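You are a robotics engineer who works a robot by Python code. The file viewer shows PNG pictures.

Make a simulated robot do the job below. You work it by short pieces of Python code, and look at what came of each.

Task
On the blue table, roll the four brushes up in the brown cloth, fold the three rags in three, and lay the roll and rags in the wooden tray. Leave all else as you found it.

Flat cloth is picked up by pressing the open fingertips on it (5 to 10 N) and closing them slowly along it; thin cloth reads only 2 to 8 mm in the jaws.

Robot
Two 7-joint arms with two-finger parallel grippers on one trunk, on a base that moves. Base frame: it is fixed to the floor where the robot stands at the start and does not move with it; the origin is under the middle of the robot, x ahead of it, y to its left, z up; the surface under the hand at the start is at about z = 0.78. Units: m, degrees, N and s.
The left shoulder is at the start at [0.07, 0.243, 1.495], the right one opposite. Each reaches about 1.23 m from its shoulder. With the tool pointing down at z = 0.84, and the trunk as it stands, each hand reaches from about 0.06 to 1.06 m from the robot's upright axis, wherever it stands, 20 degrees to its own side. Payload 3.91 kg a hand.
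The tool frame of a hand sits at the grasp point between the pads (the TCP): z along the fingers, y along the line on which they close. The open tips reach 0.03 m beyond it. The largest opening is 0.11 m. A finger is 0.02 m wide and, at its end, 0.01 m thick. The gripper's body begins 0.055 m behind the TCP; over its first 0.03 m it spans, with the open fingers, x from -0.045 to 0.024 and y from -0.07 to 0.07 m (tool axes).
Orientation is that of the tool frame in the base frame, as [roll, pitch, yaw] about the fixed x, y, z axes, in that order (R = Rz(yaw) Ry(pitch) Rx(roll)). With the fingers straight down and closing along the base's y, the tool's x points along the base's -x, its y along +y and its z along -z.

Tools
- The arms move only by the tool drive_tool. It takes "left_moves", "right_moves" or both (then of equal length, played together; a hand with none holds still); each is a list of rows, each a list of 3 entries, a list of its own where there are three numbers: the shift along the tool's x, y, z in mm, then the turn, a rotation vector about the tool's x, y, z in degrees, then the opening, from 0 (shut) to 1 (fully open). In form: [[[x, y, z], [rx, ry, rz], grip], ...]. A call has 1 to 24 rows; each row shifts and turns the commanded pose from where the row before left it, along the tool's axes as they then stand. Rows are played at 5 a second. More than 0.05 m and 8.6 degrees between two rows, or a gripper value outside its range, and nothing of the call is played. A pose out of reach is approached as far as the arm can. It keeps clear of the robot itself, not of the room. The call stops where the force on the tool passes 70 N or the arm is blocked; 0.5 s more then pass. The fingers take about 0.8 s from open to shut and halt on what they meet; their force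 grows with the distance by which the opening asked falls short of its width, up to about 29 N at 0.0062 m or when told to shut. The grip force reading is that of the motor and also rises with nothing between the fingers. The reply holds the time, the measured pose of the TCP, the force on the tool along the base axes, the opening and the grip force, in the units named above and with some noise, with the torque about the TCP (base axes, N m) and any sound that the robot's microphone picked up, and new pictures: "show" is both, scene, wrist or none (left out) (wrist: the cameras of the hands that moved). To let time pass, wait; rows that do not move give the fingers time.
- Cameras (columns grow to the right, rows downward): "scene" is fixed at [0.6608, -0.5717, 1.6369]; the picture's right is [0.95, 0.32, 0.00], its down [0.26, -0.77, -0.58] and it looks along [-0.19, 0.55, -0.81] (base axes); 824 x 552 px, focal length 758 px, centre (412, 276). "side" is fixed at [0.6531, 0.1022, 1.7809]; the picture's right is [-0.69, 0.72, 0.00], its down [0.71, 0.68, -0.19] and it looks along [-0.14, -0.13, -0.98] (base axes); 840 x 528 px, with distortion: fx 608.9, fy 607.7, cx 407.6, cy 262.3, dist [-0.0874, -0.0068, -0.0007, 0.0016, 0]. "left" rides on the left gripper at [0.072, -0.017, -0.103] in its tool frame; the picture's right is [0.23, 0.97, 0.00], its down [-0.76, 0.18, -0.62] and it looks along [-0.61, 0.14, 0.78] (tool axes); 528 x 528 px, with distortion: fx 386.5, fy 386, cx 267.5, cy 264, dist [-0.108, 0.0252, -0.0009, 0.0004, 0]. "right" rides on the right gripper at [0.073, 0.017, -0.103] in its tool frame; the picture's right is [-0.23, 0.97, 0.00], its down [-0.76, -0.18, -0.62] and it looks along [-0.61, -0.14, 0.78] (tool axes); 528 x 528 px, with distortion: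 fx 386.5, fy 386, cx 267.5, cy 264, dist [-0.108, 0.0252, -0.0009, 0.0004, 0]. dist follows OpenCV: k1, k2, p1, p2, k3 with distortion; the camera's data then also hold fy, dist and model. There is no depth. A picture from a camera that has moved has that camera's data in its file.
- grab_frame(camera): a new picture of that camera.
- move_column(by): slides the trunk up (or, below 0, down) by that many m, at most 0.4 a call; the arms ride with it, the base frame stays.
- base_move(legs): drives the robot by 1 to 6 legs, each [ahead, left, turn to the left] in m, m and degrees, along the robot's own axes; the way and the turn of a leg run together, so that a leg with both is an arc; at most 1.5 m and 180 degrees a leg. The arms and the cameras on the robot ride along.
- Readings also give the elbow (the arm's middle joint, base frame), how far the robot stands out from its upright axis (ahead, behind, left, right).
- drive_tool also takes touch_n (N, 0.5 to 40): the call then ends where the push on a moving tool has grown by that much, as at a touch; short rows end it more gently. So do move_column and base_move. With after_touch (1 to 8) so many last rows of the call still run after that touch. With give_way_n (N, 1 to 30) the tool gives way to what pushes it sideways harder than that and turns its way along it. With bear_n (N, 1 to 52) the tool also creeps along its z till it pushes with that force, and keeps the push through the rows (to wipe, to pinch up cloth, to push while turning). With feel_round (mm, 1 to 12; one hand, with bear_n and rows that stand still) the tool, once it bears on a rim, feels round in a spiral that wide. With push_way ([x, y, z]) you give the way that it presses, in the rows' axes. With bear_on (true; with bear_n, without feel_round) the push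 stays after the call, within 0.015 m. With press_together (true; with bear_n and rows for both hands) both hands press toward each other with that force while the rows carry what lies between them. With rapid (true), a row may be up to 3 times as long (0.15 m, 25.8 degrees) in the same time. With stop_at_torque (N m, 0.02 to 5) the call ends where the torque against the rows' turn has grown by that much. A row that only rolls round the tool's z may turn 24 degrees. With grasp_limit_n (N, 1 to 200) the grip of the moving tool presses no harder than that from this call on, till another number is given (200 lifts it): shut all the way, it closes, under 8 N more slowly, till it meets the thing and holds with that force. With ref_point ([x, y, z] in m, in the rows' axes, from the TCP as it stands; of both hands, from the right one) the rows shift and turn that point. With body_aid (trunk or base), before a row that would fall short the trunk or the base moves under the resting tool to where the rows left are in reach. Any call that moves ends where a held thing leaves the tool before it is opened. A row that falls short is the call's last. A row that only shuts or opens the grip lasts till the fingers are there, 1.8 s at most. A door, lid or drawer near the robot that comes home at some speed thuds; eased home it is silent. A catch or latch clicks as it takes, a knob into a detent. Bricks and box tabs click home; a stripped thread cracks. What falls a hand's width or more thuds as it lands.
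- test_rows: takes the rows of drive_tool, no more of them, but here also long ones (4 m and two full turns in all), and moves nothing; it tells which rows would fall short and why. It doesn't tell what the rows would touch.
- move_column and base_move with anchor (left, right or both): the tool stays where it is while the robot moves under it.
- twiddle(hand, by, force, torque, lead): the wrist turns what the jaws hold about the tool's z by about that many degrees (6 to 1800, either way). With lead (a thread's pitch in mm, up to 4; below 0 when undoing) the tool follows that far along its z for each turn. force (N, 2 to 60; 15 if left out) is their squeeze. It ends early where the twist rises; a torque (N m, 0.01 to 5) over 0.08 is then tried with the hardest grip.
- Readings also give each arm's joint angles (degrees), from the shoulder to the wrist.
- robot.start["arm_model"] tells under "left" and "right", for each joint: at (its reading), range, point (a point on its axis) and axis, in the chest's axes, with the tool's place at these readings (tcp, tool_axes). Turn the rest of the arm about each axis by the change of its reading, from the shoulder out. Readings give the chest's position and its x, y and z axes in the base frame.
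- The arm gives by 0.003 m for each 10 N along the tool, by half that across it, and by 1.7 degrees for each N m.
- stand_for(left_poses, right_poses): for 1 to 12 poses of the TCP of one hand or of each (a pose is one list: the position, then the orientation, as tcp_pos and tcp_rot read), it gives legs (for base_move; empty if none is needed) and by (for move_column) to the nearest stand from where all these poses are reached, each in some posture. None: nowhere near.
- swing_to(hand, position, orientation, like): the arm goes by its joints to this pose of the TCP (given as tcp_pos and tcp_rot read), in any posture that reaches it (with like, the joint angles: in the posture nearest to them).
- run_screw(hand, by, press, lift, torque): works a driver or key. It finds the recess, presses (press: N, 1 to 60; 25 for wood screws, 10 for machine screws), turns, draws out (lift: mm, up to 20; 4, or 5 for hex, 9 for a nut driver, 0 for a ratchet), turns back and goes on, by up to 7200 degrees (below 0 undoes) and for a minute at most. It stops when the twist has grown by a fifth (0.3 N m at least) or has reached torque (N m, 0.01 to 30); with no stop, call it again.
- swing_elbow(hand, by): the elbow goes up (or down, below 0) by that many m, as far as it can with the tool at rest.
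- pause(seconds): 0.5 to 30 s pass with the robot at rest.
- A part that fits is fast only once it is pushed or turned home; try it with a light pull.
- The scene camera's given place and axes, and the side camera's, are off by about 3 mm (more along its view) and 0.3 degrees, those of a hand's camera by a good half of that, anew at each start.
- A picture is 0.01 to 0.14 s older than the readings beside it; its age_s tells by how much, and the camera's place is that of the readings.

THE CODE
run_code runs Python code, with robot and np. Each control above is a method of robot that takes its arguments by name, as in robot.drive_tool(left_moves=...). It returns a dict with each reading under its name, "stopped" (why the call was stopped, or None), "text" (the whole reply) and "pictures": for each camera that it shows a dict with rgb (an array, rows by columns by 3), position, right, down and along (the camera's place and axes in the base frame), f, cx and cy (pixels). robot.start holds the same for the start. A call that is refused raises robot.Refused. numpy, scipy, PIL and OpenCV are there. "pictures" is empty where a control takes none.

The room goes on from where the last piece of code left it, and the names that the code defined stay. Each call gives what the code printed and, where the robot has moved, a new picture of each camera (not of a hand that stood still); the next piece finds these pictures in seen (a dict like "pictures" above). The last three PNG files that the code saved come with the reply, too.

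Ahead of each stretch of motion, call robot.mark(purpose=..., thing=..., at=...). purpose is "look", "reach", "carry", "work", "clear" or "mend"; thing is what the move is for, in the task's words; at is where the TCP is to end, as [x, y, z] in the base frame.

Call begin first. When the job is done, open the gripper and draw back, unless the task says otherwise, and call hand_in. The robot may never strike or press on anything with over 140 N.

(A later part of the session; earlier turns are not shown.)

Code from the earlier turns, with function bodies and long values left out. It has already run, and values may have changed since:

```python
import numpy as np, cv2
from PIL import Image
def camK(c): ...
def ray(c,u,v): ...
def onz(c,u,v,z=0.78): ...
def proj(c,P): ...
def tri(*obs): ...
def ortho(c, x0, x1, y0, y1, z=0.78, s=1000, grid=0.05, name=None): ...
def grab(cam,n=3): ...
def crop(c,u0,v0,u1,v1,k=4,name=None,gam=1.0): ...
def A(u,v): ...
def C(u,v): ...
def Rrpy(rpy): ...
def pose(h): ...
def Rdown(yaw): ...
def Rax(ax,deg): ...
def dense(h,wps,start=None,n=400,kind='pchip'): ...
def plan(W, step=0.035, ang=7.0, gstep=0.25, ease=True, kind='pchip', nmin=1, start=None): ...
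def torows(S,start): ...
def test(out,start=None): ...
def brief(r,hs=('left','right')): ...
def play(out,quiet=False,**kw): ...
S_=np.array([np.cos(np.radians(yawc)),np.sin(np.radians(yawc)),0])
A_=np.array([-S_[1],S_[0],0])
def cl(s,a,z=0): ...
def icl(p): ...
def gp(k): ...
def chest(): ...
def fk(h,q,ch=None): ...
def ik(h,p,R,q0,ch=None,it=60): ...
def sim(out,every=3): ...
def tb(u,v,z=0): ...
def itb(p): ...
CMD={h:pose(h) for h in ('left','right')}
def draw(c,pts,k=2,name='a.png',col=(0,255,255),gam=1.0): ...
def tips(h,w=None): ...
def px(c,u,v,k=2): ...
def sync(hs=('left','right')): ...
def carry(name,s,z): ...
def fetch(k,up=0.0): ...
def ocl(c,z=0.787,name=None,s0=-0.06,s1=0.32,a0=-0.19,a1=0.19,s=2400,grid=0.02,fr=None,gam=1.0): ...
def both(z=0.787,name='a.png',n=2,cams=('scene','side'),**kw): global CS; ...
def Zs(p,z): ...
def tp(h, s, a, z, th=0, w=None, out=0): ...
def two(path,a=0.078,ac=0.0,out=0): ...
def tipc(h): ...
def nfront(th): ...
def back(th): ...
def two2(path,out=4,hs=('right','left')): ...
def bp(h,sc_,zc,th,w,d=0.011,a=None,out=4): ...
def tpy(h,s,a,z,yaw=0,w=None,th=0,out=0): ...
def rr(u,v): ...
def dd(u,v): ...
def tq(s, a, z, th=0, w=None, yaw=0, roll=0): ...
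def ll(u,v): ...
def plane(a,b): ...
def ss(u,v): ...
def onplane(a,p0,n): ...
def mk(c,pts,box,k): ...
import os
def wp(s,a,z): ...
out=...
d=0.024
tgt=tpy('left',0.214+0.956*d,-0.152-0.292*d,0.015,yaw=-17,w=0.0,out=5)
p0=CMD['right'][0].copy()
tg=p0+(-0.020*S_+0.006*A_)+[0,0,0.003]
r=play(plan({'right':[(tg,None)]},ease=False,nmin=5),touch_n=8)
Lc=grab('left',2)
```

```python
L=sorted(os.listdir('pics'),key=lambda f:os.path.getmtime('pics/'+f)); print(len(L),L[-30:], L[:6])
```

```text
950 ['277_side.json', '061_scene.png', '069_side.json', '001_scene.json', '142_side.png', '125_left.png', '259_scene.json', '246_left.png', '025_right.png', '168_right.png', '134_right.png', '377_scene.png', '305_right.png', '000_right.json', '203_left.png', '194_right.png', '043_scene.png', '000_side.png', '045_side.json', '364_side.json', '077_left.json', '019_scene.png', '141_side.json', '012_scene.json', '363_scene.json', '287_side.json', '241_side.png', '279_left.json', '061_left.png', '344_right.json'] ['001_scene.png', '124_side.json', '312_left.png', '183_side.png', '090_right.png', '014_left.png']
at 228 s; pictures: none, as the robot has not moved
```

```python
import json
L=sorted(f for f in os.listdir('pics') if f.endswith('.png')); print(L[-60:])
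print(open('pics/'+L[-1].replace('png','json')).read()[:600])
```

```text
['367_scene.png', '367_side.png', '368_side.png', '370_left.png', '370_right.png', '370_scene.png', '370_side.png', '374_scene.png', '375_left.png', '375_right.png', '375_scene.png', '375_side.png', '377_scene.png', '378_left.png', '378_right.png', '378_scene.png', '378_side.png', '380_scene.png', '381_left.png', '381_right.png', '381_scene.png', '381_side.png', '382_side.png', '383_left.png', '384_scene.png', '385_scene.png', '386_side.png', '387_side.png', '388_left.png', '389_left.png', '391_left.png', '391_right.png', '391_scene.png', '391_side.png', '394_left.png', '394_right.png', '394_scene.png', '394_side.png', '395_scene.png', '396_scene.png', '397_side.png', '398_side.png', '399_left.png', '400_left.png', '403_left.png', '403_right.png', '403_scene.png', '403_side.png', '405_left.png', '405_right.png', '405_scene.png', '405_side.png', '406_left.png', '407_left.png', '409_left.png', '410_left.png', '411_left.png', '411_right.png', '411_scene.png', '411_side.png']
{"position": [0.6531, 0.1022, 1.7809], "right": [-0.6893, 0.7244, 0.0], "down": [0.7111, 0.6767, -0.1908], "along": [-0.1382, -0.1315, -0.9816], "f": 608.9, "cx": 407.6, "cy": 262.3, "fy": 607.7, "dist": [-0.0874, -0.0068, -0.0007, 0.0016, 0], "model": "radial", "age_s": 0.049}
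at 228 s; pictures: none, as the robot has not moved
```

```python
def ld(*ns):
    ims=[np.array(Image.open(f'pics/{n}.png').convert('RGB')).astype(float) for n in ns]
    c=json.load(open(f'pics/{ns[0]}.json')); c['rgb']=np.clip(np.mean(ims,0)+.5,0,255).astype(np.uint8); return c
c1=ld('384_scene','385_scene','381_scene','391_scene'); c2=ld('386_side','387_side','381_side','391_side')
c3=ld('000_scene'); c4=ld('000_side')
Image.fromarray(np.vstack([np.hstack([crop(c1,530,305,610,385,8,gam=0.5),crop(c2,290,300,370,380,8,gam=0.5)]),np.hstack([crop(c3,530,305,610,385,8,gam=0.5),crop(c4,290,300,370,380,8,gam=0.5)])])).save('a.png')
```

```text
at 228 s; pictures: a.png
```

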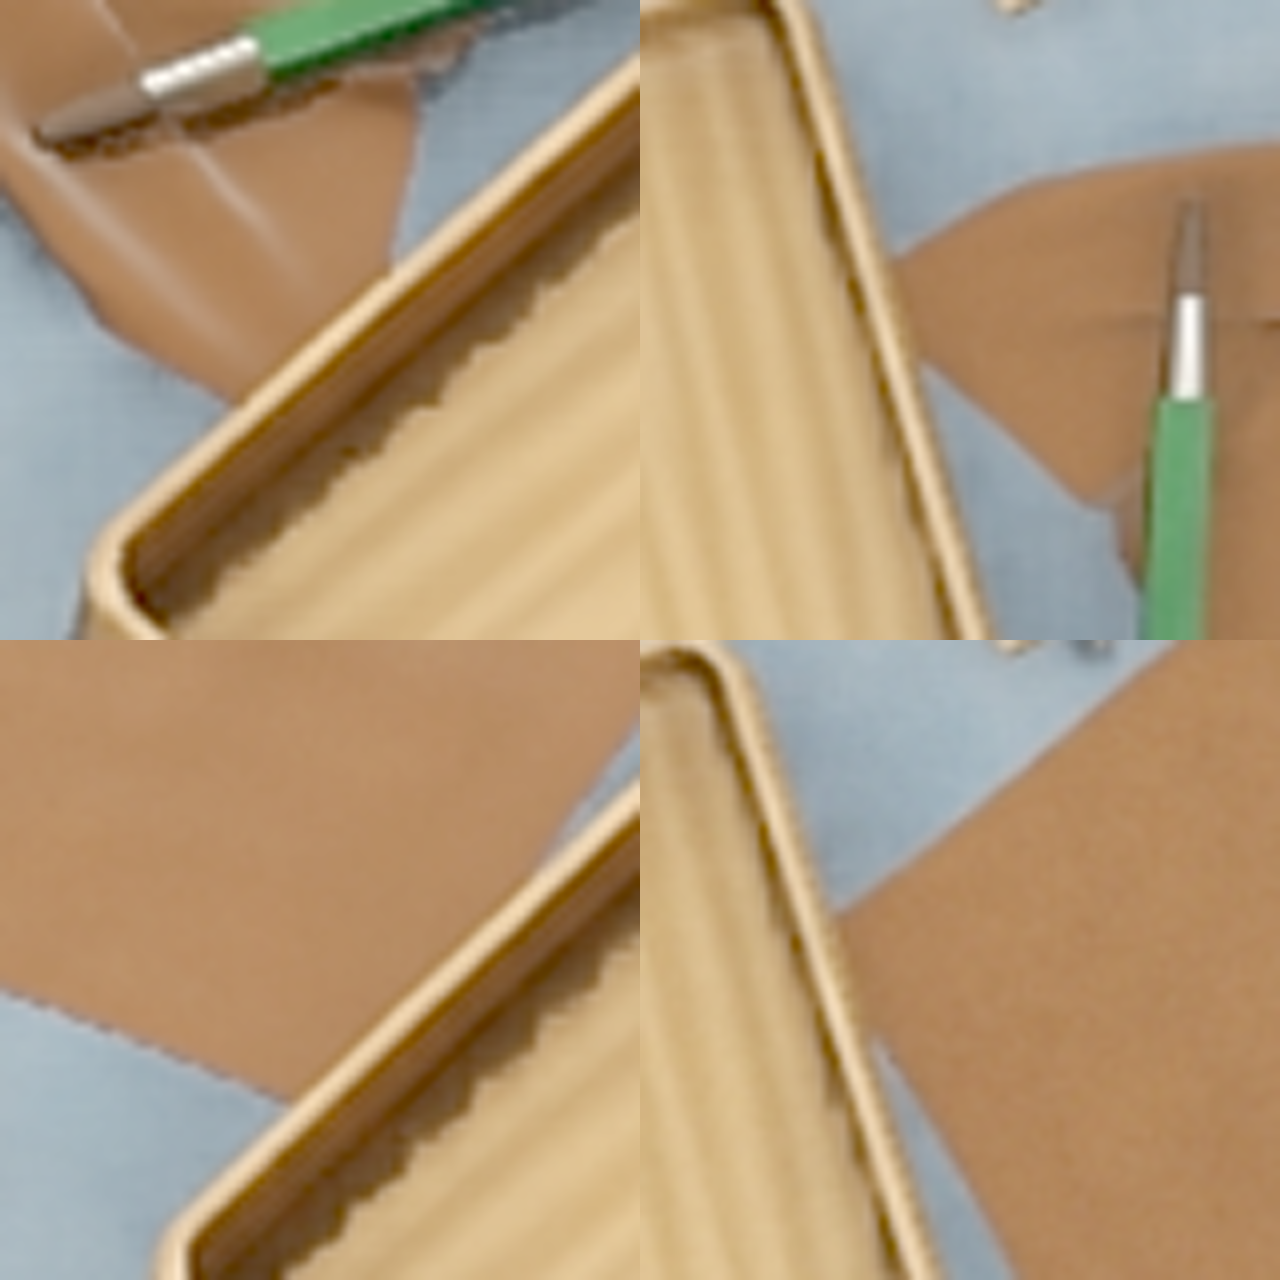

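```python
for z in (0.782,0.785,0.788): print(z, icl(onz(c1,(573.3,360.9),z)), icl(onz(c3,(579.6,369.5),z)))
def cs(c,box,k=16):
    im=c['rgb'][box[1]:box[3],box[0]:box[2]].astype(float)
    im=np.clip(im/110,0,1)**0.8*255
    return cv2.resize(im.astype(np.uint8),None,fx=k,fy=k,interpolation=cv2.INTER_CUBIC)
print([f for f in L if 'scene' in f][:12])
c3=ld(*[f[:-4] for f in L if 'scene' in f][:5])
Image.fromarray(np.hstack([cs(c1,(553,341,593,381)),cs(c3,(559,349,599,389))])).save('a.png')
Image.fromarray(np.hstack([ocl(c,0.782,s0=0.18,s1=0.30,a0=-0.19,a1=-0.05,s=4000,grid=0.01,gam=0.6) for c in (c2,c4,ld('409_left','410_left'))])).save('b.png')
```

```text
Traceback (most recent call last):
  File "code83", line 1, in <module>
    for z in (0.782,0.785,0.788): print(z, icl(onz(c1,(573.3,360.9),z)), icl(onz(c3,(579.6,369.5),z)))
                                               ~~~^^^^^^^^^^^^^^^^^^^^
  File "code2", line 13, in onz
    p,r=ray(c,u,v); return p+r*(z-p[2])/r[2]
        ~~~^^^^^^^
  File "code2", line 10, in ray
    q=cv2.undistortPointsIter(np.array([[[u,v]]],float),K,d,None,None,(3,50,1e-9))[0,0]
                              ~~~~~~~~^^^^^^^^^^^^^^^^^
ValueError: setting an array element with a sequence. The requested array has an inhomogeneous shape after 3 dimensions. The detected shape was (1, 1, 2) + inhomogeneous part.
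at 228 s; pictures: none, as the robot has not moved
```

```python
for z in (0.782,0.785,0.788): print(z, icl(onz(c1,573.3,360.9,z)), icl(onz(c3,579.6,369.5,z)))
def cs(c,box,k=16):
    im=c['rgb'][box[1]:box[3],box[0]:box[2]].astype(float)
    im=np.clip(im/110,0,1)**0.8*255
    return cv2.resize(im.astype(np.uint8),None,fx=k,fy=k,interpolation=cv2.INTER_CUBIC)
print([f for f in L if 'scene' in f][:12])
c3=ld(*[f[:-4] for f in L if 'scene' in f][:5])
Image.fromarray(np.hstack([cs(c1,(553,341,593,381)),cs(c3,(559,349,599,389))])).save('a.png')
Image.fromarray(np.hstack([ocl(c,0.782,s0=0.18,s1=0.30,a0=-0.19,a1=-0.05,s=4000,grid=0.01,gam=0.6) for c in (c2,c4,ld('409_left','410_left'))])).save('b.png')
```

```text
0.782 [ 0.2513 -0.1274  0.002 ] [ 0.2631 -0.1351  0.002 ]
0.785 [ 0.2515 -0.1292  0.005 ] [ 0.2632 -0.1369  0.005 ]
0.788 [ 0.2517 -0.131   0.008 ] [ 0.2633 -0.1387  0.008 ]
['000_scene.png', '001_scene.png', '003_scene.png', '004_scene.png', '005_scene.png', '006_scene.png', '012_scene.png', '013_scene.png', '014_scene.png', '018_scene.png', '019_scene.png', '020_scene.png']
at 228 s; pictures: a.png, b.png
```

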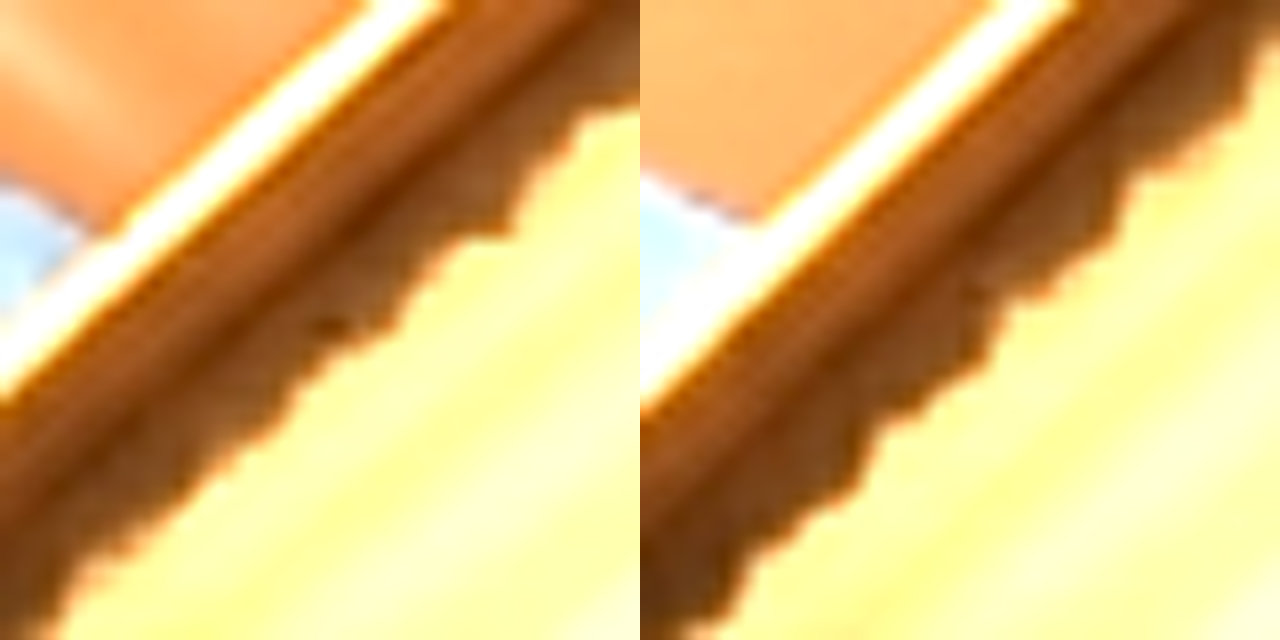

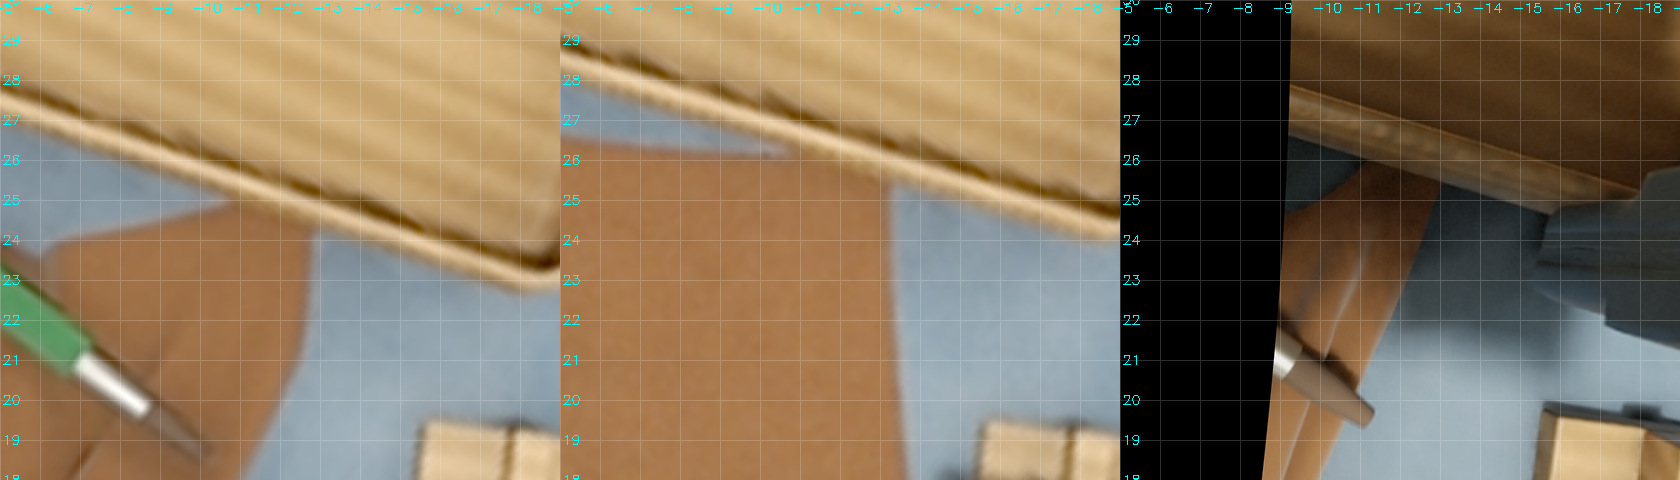

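```python
sync(); 
tg=tq(0.094,-0.040,0.017,-50,yaw=-8)
robot.mark(purpose='mend',thing='brown cloth',at=list(tg[0]))
r=play(plan({'right':[tg]},ease=False,nmin=4),quiet=True)
print(r['right_contact_force'],r['left_contact_force'])
pl=CMD['left'][0].copy()
Wr=[tq(0.094,-0.040,0.017,-50,w=0.026,yaw=-8),tq(0.070,-0.045,0.050,-45,w=0.03,yaw=-8),tq(0.02,-0.09,0.085,-25,w=0.03,yaw=-8),tq(0.0,-0.11,0.09,-20,w=0.03,yaw=-8)]
Wl=[tpy('left',0.228,-0.155,0.017,yaw=-17,w=0.0,out=5),tpy('left',0.228,-0.14,0.05,yaw=-20,w=0.008,out=4),tpy('left',0.24,-0.07,0.07,yaw=-30,w=0.026,out=0),tpy('left',0.245,-0.036,0.06,yaw=-33,w=0.028,out=0)]
out=plan({'right':Wr,'left':Wl},step=0.03,gstep=0.1)
sim(out,4)
robot.mark(purpose='mend',thing='green brush',at=list(Wl[-1][0]))
r=play(out)
```

```text
[-0.2, -0.2, -0.1] [-0.5, 0.2, 0.1]
right 0 elb [ 0.004 -0.182  0.993] wr [0.405 0.113 0.938] q [ -8.  25. -42. 110. -33. -63.  68.] 0.0001
right 4 elb [-0.007 -0.199  1.001] wr [0.391 0.105 0.996] q [ -9.  27. -41. 118. -24. -71.  62.] 0.0
right 8 elb [-0.017 -0.25   1.028] wr [0.391 0.037 1.074] q [-10.  32. -34. 128.   3. -87.  54.] 0.0
right 9 elb [-0.02  -0.254  1.031] wr [0.388 0.032 1.077] q [-10.  33. -34. 128.   4. -87.  54.] 0.0
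left 0 elb [0.522 0.397 1.114] wr [ 0.689 -0.065  1.015] q [ 44.   0. -77.  66.  47. -78. -45.] 0.0001
left 4 elb [0.538 0.427 1.124] wr [ 0.687 -0.045  1.054] q [ 46.   4. -77.  73.  48. -82. -46.] 0.0
left 8 elb [0.56  0.498 1.143] wr [0.711 0.027 1.064] q [ 48.  11. -79.  80.  50. -84. -57.] 0.0
left 9 elb [0.559 0.505 1.143] wr [0.714 0.037 1.06 ] q [ 48.  12. -79.  80.  50. -83. -58.] 0.0001
  err right [-1.   1.1  0.5] 0.25
  err left [ 1.  -0.4 -0.6] 0.22
t 231.8 stopped: None
  right pos [0.4489, 0.0121, 0.8987] rot [179.8, 20.0, 161.7] F [-0.4, 1.0, -0.6] w 0.0302 gf 0.0 elb [-0.027, -0.252, 1.034] q [-11.5, 33.1, -33.4, 129.3, 3.5, -87.3, 53.9]
  left pos [0.715, 0.036, 0.8694] rot [179.9, 0.0, 46.4] F [-0.1, 0.2, 0.0] w 0.0279 gf 0.1 elb [0.563, 0.512, 1.143] q [48.2, 12.6, -79.9, 81.4, 49.5, -83.4, -57.4]
  > left joints allow a turn about the tool's z of: [120.0, -220.0]
  > right joints allow a turn about the tool's z of: [100.0, -300.0]
at 232 s; pictures: scene, right, left, side
```

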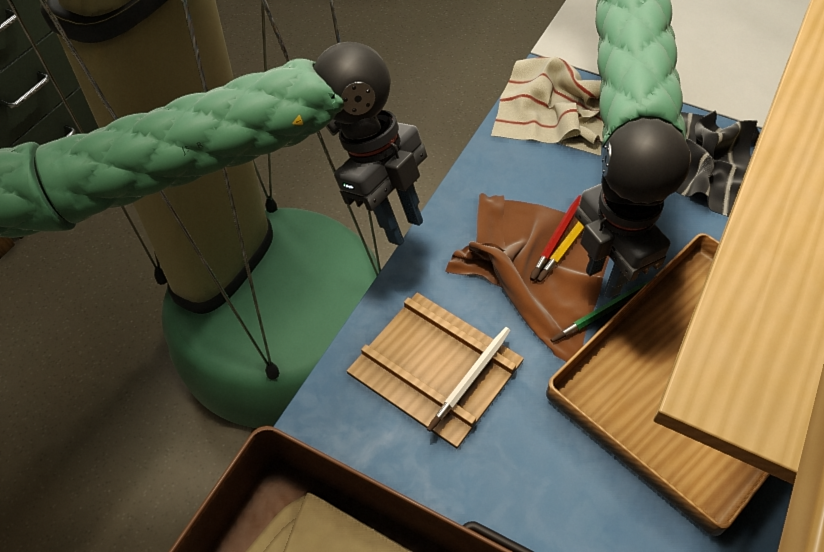

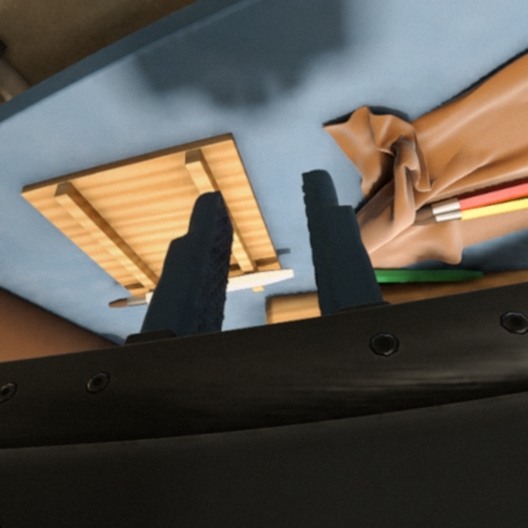

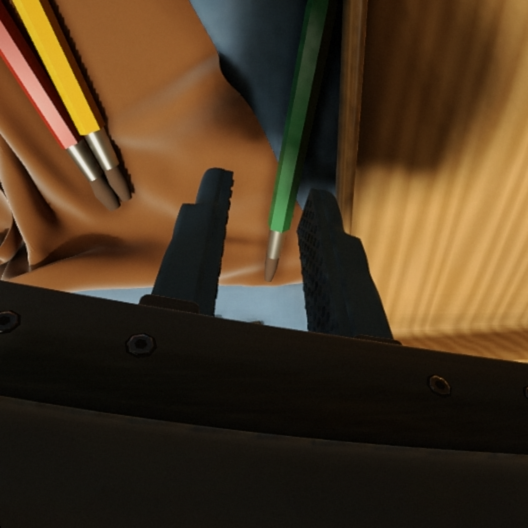

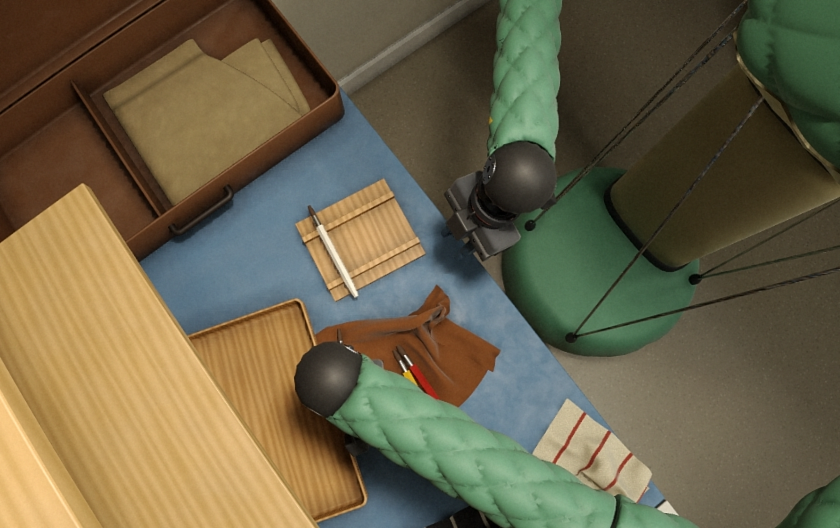

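```python
Lc=grab('left',2); CS={k:grab(k,2) for k in('scene','side')}
Image.fromarray(np.hstack([ocl(c,0.787,s0=0.13,s1=0.35,a0=-0.16,a1=0.10,s=3400,grid=0.02,gam=0.7) for c in (Lc,CS['scene'])])).save('a.png')
```

```text
at 232 s; pictures: a.png
```

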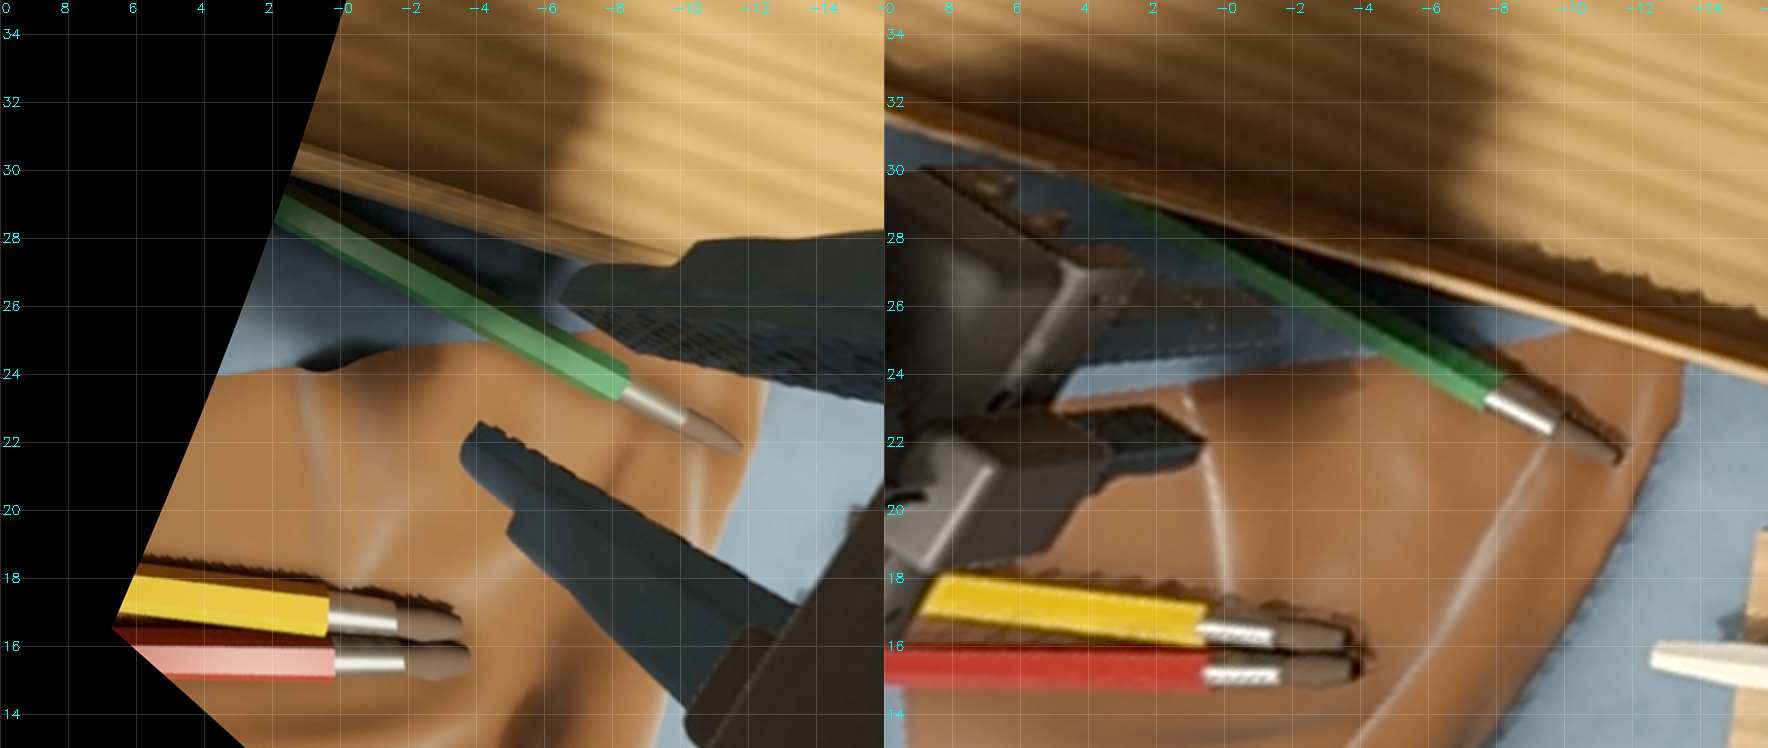

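```python
sync(('left',))
gs,ga=0.2490,-0.0585
nx,ny=np.cos(np.radians(27.5)),-np.sin(np.radians(27.5))
def gq(off,z,w): return tpy('left',gs+off*nx,ga+off*ny,z,yaw=-27.5,w=w,th=-8)
W=[gq(-0.005,0.032,0.020),gq(-0.001,0.0062,0.0185)]
robot.mark(purpose='mend',thing='green brush',at=list(W[-1][0]))
r=play(plan({'left':W},step=0.015))
print(tipc('left'))
```

```text
err left [ 0.3 -0.1  0.4] 0.2
t 233.6 stopped: None
  left pos [0.7101, 0.0166, 0.8163] rot [172.2, 0.0, 52.1] F [0.1, 0.3, 0.1] w 0.0179 gf 0.1 elb [0.537, 0.503, 1.115] q [44.4, 11.2, -80.3, 78.4, 41.0, -74.4, -51.1]
  > left joints allow a turn about the tool's z of: [140.0, -180.0]
[ 0.2484 -0.058   0.0066]
at 234 s; pictures: scene, left, side
```

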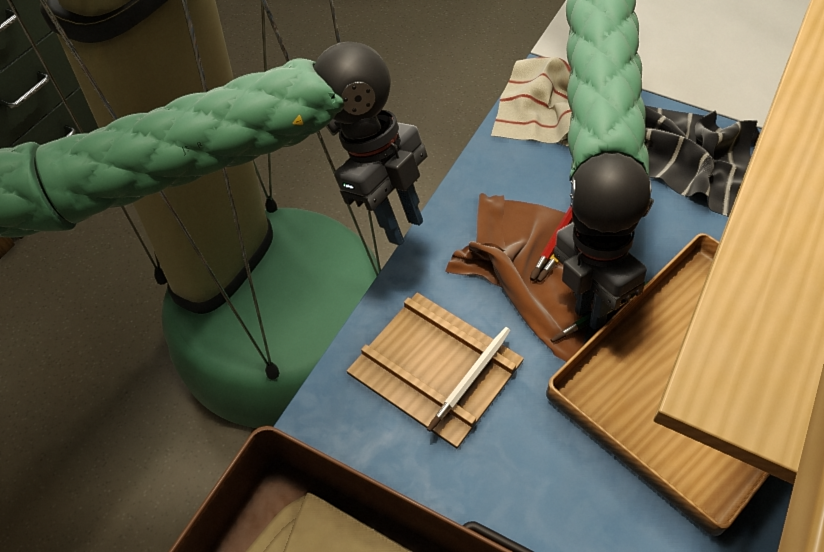

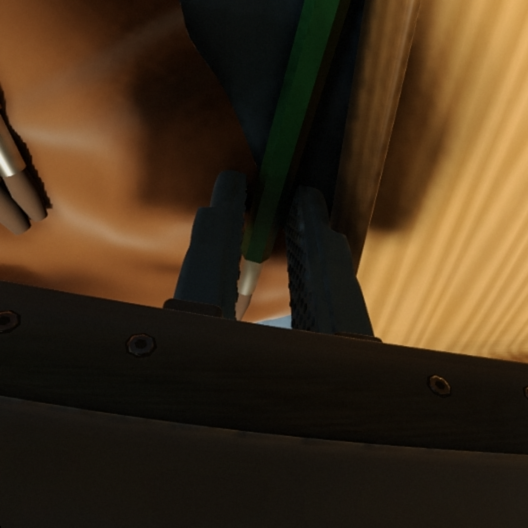

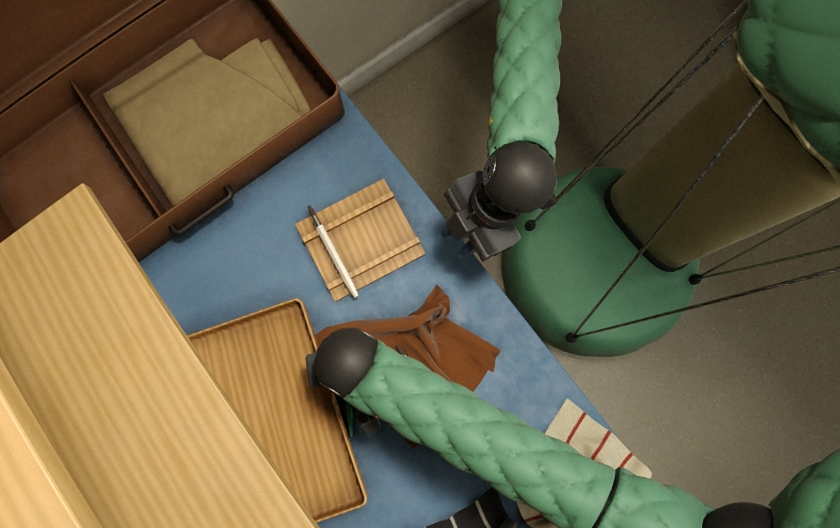

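```python
r=play(plan({'left':[(None,None,0.0)]},ease=False,gstep=1),grasp_limit_n=12)
if r['left_grip_width']>0.008:
    W=[gq(-0.008,0.03,None),tpy('left',0.215,-0.10,0.065,yaw=-20,th=-4)]
    robot.mark(purpose='mend',thing='green brush',at=list(W[-1][0]))
    r=play(plan({'left':W},step=0.025))
```

```text
err left [ 0.2 -0.5  0.4] 0.2
t 234.9 stopped: None
  left pos [0.71, 0.0162, 0.8163] rot [172.0, 0.2, 52.1] F [-0.2, 0.5, 0.5] w 0.0122 gf 10.3 elb [0.537, 0.503, 1.115] q [44.3, 11.2, -80.3, 78.4, 41.0, -74.2, -51.1]
  > left joints allow a turn about the tool's z of: [140.0, -180.0]
  err left [ 0.3 -1.1  0.2] 0.24
t 236.5 stopped: None
  left pos [0.6714, -0.0212, 0.8751] rot [176.2, 0.1, 59.7] F [-0.1, 0.3, -0.3] w 0.0122 gf 9.9 elb [0.539, 0.474, 1.117] q [44.8, 8.1, -78.2, 82.9, 42.2, -84.8, -40.5]
  > left joints allow a turn about the tool's z of: [150.0, -160.0]
at 237 s; pictures: scene, left, side
```

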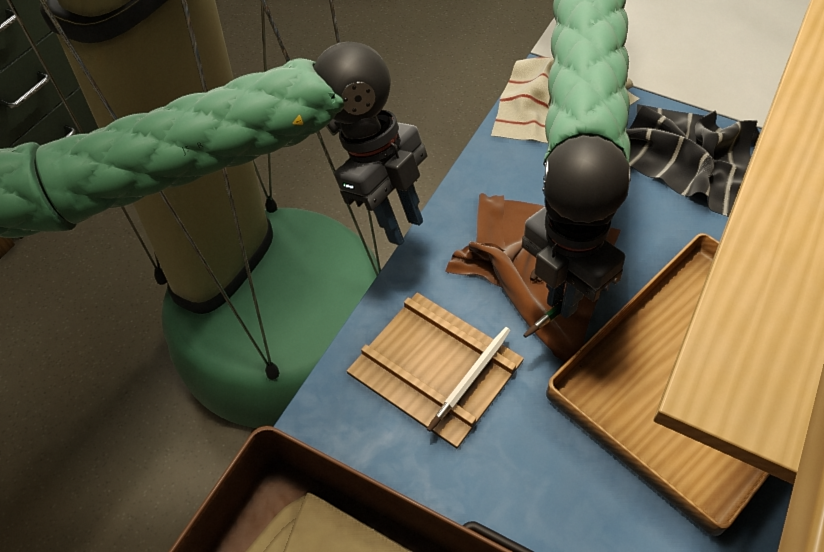

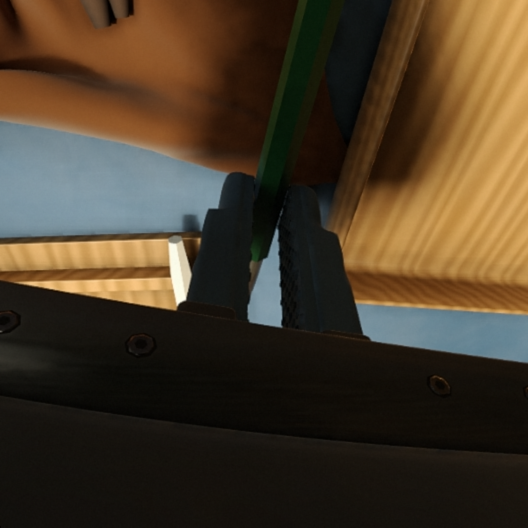

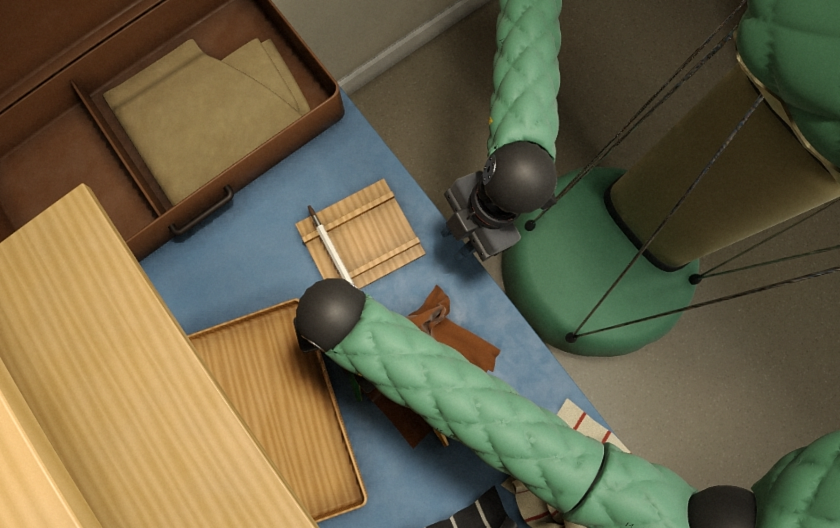

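```python
def rq(s,a,z,w=None): return tpy('left',s,a,z,yaw=-7.6,th=-4,out=-3,w=w)
W=[tpy('left',0.16,-0.19,0.065,yaw=-12,th=-4,out=-2),rq(0.118,-0.241,0.05),rq(0.117,-0.243,0.029)]
robot.mark(purpose='mend',thing='green brush',at=list(rq(0.117,-0.243,0.023)[0]))
r=play(plan({'left':W},step=0.03))
r=play(plan({'left':[rq(0.117,-0.243,0.0215)]},ease=False,nmin=4),touch_n=1.0)
print(tipc('left'))
```

```text
err left [ 0.1 -0.8  0.2] 0.22
t 238.9 stopped: None
  left pos [0.5483, -0.1458, 0.8391] rot [175.9, -2.8, 72.2] F [-0.2, 0.1, -0.1] w 0.0122 gf 10.8 elb [0.476, 0.349, 1.086] q [39.4, -5.9, -82.1, 74.4, 33.0, -88.2, -21.0]
  > left joints allow a turn about the tool's z of: [170.0, -30.0]
  err left [ 0.4 -1.2  5.6] 0.22
t 240.0 stopped: stopped in row 3 (left hand): the force on the tool changed by as much as was asked; the commanded pose now lies on the row's line, as far along as the tool got
  left pos [0.5486, -0.1462, 0.837] rot [175.9, -2.8, 72.2] F [0.0, 0.0, -0.2] w 0.0122 gf 10.3 elb [0.475, 0.349, 1.085] q [39.3, -6.0, -82.1, 74.2, 33.0, -88.0, -21.1]
  > left joints allow a turn about the tool's z of: [170.0, -30.0]
  > stopped in row 3 (left hand): the force on the tool changed by as much as was asked; the commanded pose now lies on the row's line, as far along as the tool got
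[ 0.1176 -0.2442  0.0271]
at 240 s; pictures: scene, left, side
```

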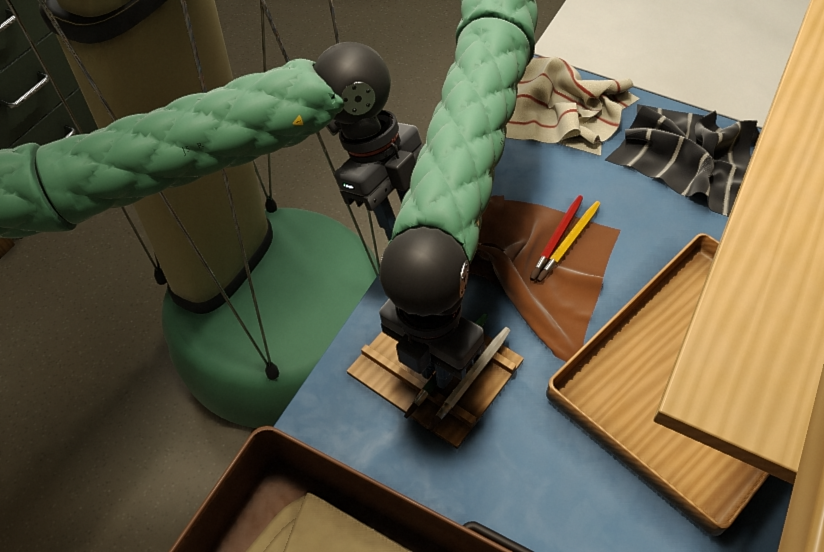

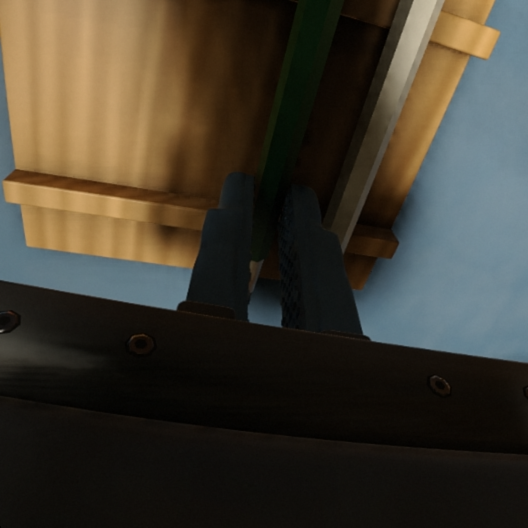

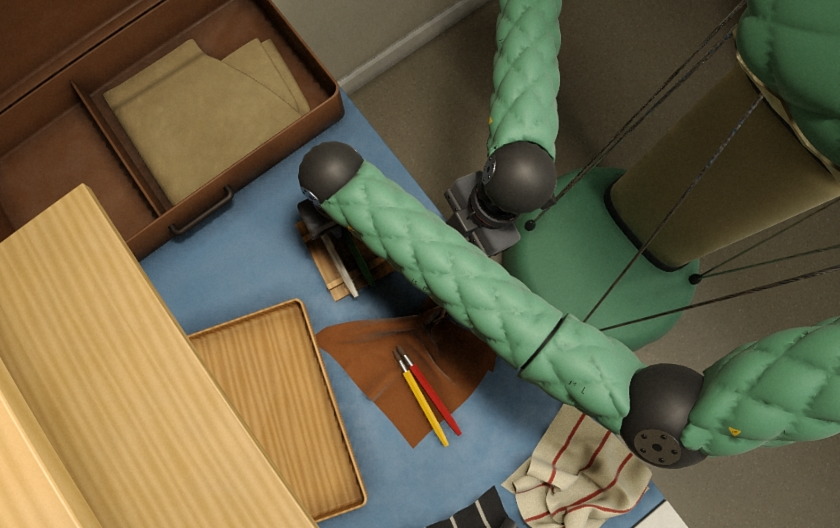

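```python
sync(); p0=CMD['left'][0].copy()
robot.mark(purpose='clear',thing='green brush',at=list(p0+[0,0,0.03]))
r=play(plan({'left':[(None,None,0.019)]},ease=False,nmin=3),quiet=True)
pr,Rr=CMD['right']
Wl=[(p0+[0,0.003,0.025],None,0.02),tpy('left',0.15,-0.13,0.08,yaw=-5,w=0.015,out=2),tpy('left',0.19,0.02,0.08,w=0.006,out=6),tpy('left',0.212,0.085,0.06,w=0.0,out=10),tpy('left',0.216,0.094,0.04,w=0.0,out=10)]
Wr=[(pr,Rr,0.03),(pr,Rr,0.03),tq(0.07,-0.115,0.09,-12,w=0.03,yaw=-14),tq(0.19,-0.113,0.07,-4,w=0.03,yaw=-22),tq(0.228,-0.110,0.042,0,w=0.03,yaw=-25)]
out=plan({'right':Wr,'left':Wl},step=0.04)
sim(out,4)
robot.mark(purpose='mend',thing='brown cloth',at=list(Wr[-1][0]))
r=play(out)
Rc=grab('right',2); Lc=grab('left',1); CS={k:grab(k,1) for k in('scene','side')}
Image.fromarray(np.hstack([ocl(c,0.783,s0=0.13,s1=0.30,a0=-0.18,a1=0.0,s=4000,grid=0.02,gam=0.7) for c in (Rc,CS['scene'])])).save('a.png')
```

```text
right 0 elb [-0.022 -0.252  1.029] wr [0.387 0.032 1.077] q [-11.  33. -33. 128.   4. -88.  54.] 0.0001
right 4 elb [-0.019 -0.251  1.028] wr [0.391 0.031 1.078] q [-10.  32. -33. 128.   5. -88.  53.] 0.0
right 8 elb [ 0.065 -0.221  1.004] wr [0.504 0.005 1.085] q [ -1.  27. -29. 119.  15. -97.  53.] 0.0
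right 12 elb [ 0.193 -0.169  0.997] wr [ 0.67  -0.03   1.051] q [ 13.  19. -25.  97.  21. -99.  52.] 0.0
right 13 elb [ 0.203 -0.164  0.998] wr [ 0.684 -0.033  1.042] q [ 13.  18. -25.  94.  22. -99.  52.] 0.0
left 0 elb [0.479 0.347 1.092] wr [ 0.533 -0.149  1.049] q [ 40.  -6. -81.  75.  34. -90. -21.] 0.0
left 4 elb [0.505 0.481 1.089] wr [ 0.617 -0.006  1.08 ] q [ 40.   9. -74.  88.  42. -90. -25.] 0.0
left 8 elb [0.499 0.604 1.101] wr [0.681 0.138 1.078] q [ 38.  22. -68.  94.  46. -85. -29.] 0.0
left 12 elb [0.485 0.647 1.104] wr [0.715 0.206 1.043] q [ 36.  26. -66.  91.  49. -78. -36.] 0.0
left 13 elb [0.484 0.646 1.102] wr [0.716 0.207 1.037] q [ 36.  26. -66.  91.  49. -77. -36.] 0.0
  err right [-0.3  0.2  0.3] 0.37
  err left [-0.6  0.6  1.1] 0.16
t 244.7 stopped: None
  right pos [0.6836, -0.0332, 0.8523] rot [-179.7, 0.2, 144.5] F [-0.5, 1.0, -0.7] w 0.0302 gf 0.1 elb [0.196, -0.164, 0.998] q [12.4, 18.5, -24.8, 96.5, 21.6, -99.5, 52.6]
  left pos [0.7093, 0.1752, 0.8506] rot [-179.9, 9.9, 79.7] F [0.1, -0.3, 0.1] w 0.0 gf 22.3 elb [0.484, 0.653, 1.1] q [35.8, 26.4, -66.3, 92.9, 48.3, -78.3, -34.8]
  > left joints allow a turn about the tool's z of: [150.0, -220.0]
  > right joints allow a turn about the tool's z of: [110.0, -260.0]
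at 245 s; pictures: scene, right, left, side, a.png
```

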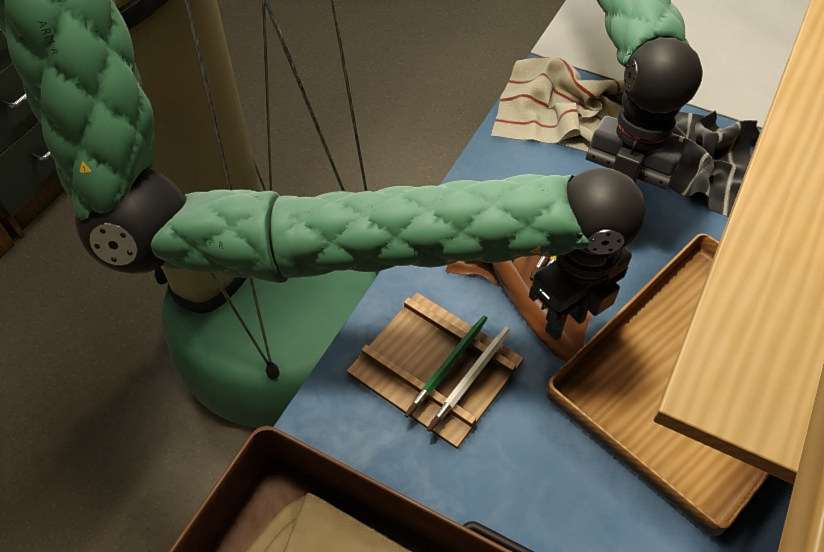

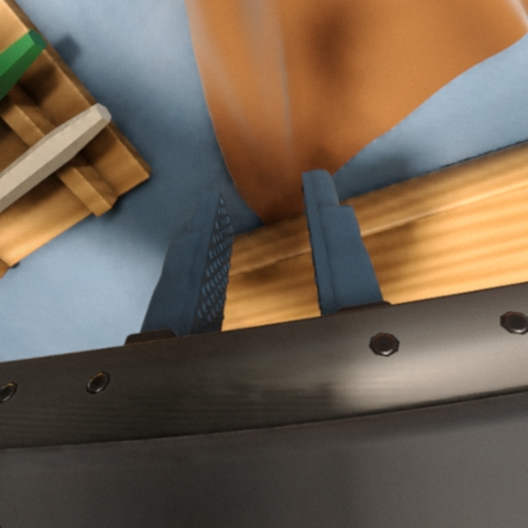

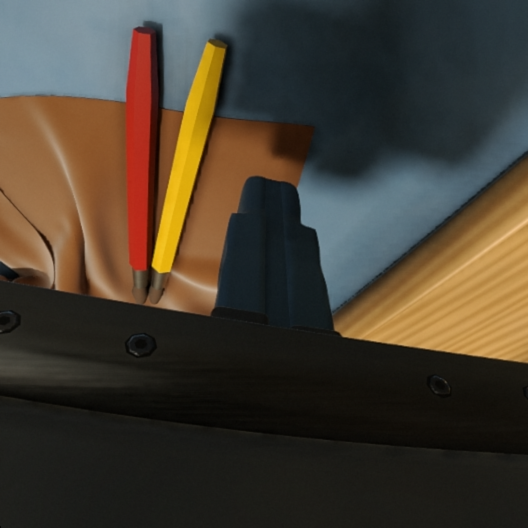

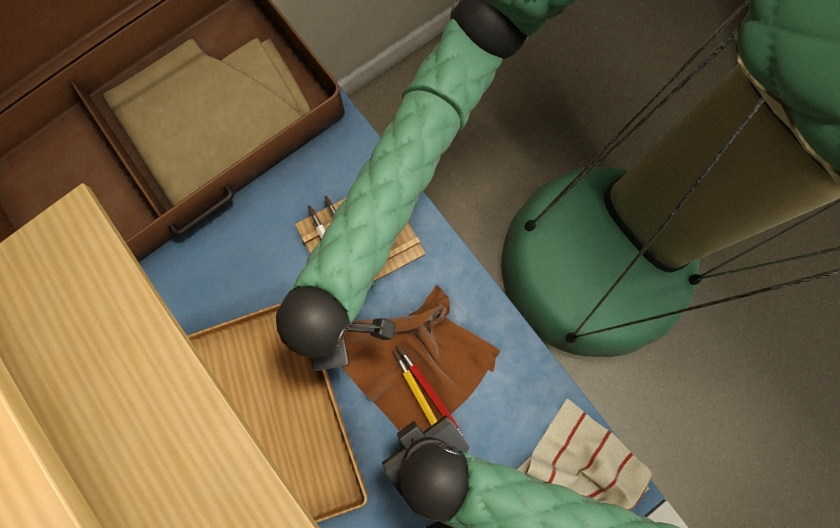

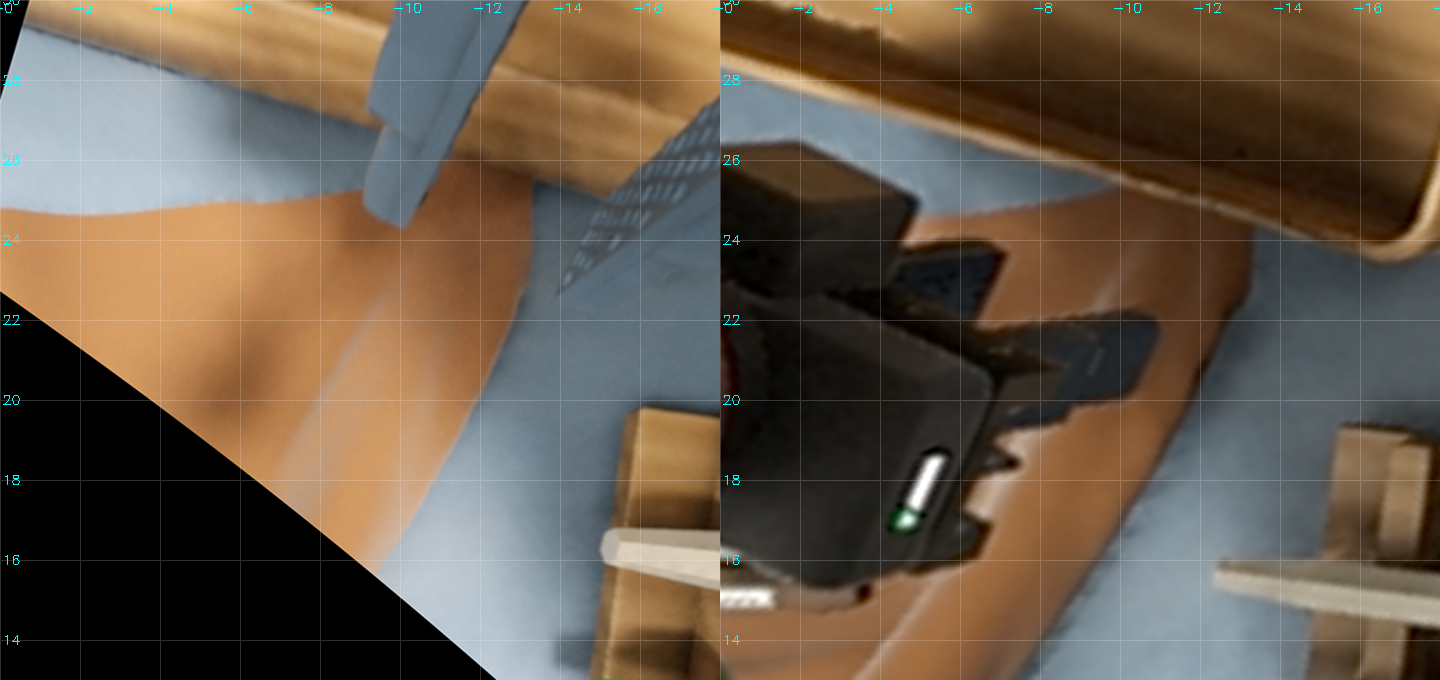

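```python
sync(('right',))
tg=tq(0.229,-0.112,0.003,0,w=0.032,yaw=-25)
robot.mark(purpose='mend',thing='brown cloth',at=list(tg[0]))
r=play(plan({'right':[tg]},step=0.015))
r=play(plan({'right':[(None,None,0.0)]},ease=False,nmin=8),bear_n=5,grasp_limit_n=20)
print(tipc('right'))
```

```text
err right [ 0.3 -0.1 -0.4] 0.22
t 246.2 stopped: None
  right pos [0.6848, -0.0356, 0.8126] rot [179.8, 0.0, 144.5] F [-0.3, 1.4, -0.4] w 0.0321 gf 0.0 elb [0.192, -0.158, 0.995] q [11.9, 18.0, -25.0, 92.3, 21.2, -95.0, 51.3]
  > right joints allow a turn about the tool's z of: [110.0, -260.0]
  err right [ 1.2  0.3 -1.7] 0.33
t 250.1 stopped: None
  right pos [0.6857, -0.0352, 0.8113] rot [179.7, -0.1, 144.7] F [-1.3, 2.1, 5.7] w 0.0022 gf 17.8 elb [0.193, -0.157, 0.995] q [12.0, 17.9, -25.0, 92.0, 21.3, -94.8, 51.0]
  > right joints allow a turn about the tool's z of: [110.0, -260.0]
[ 0.2301 -0.1113  0.0013]
at 250 s; pictures: scene, right, side
```

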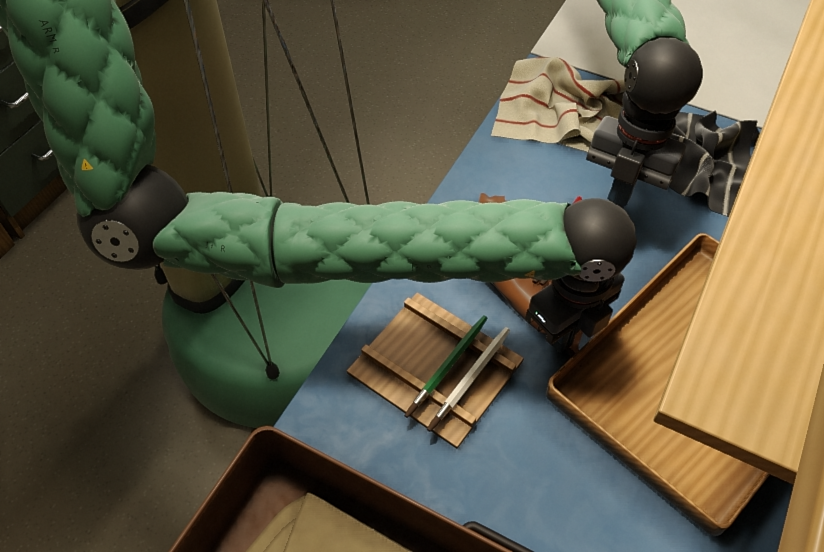

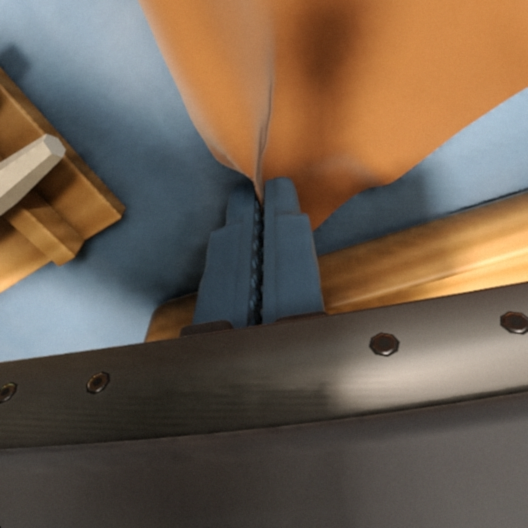

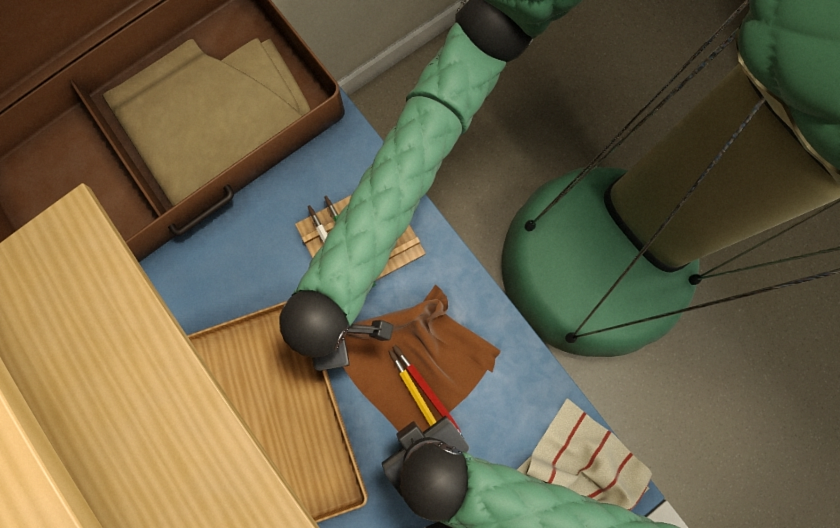

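```python
def cq(d,z,w=None): return tq(0.230+d*0.906,-0.1115-d*0.423,z,0,w=w,yaw=-25)
W=[cq(0.005,0.015),cq(0.011,0.029),cq(0.022,0.038),cq(0.026,0.05)]
robot.mark(purpose='mend',thing='brown cloth',at=list(W[-1][0]))
r=play(plan({'right':W},step=0.012),touch_n=11)
print(tipc('right'))
```

```text
err right [-0.4 -0.6 -1.7] 0.14
t 253.1 stopped: None
  right pos [0.7064, -0.0509, 0.8583] rot [180.0, 0.1, 144.7] F [-0.5, -0.2, -1.8] w 0.0022 gf 18.0 elb [0.214, -0.167, 1.004] q [14.6, 18.5, -23.8, 94.0, 22.6, -99.3, 50.6]
  > right joints allow a turn about the tool's z of: [110.0, -250.0]
[ 0.2533 -0.1232  0.0483]
at 253 s; pictures: scene, right, side
```

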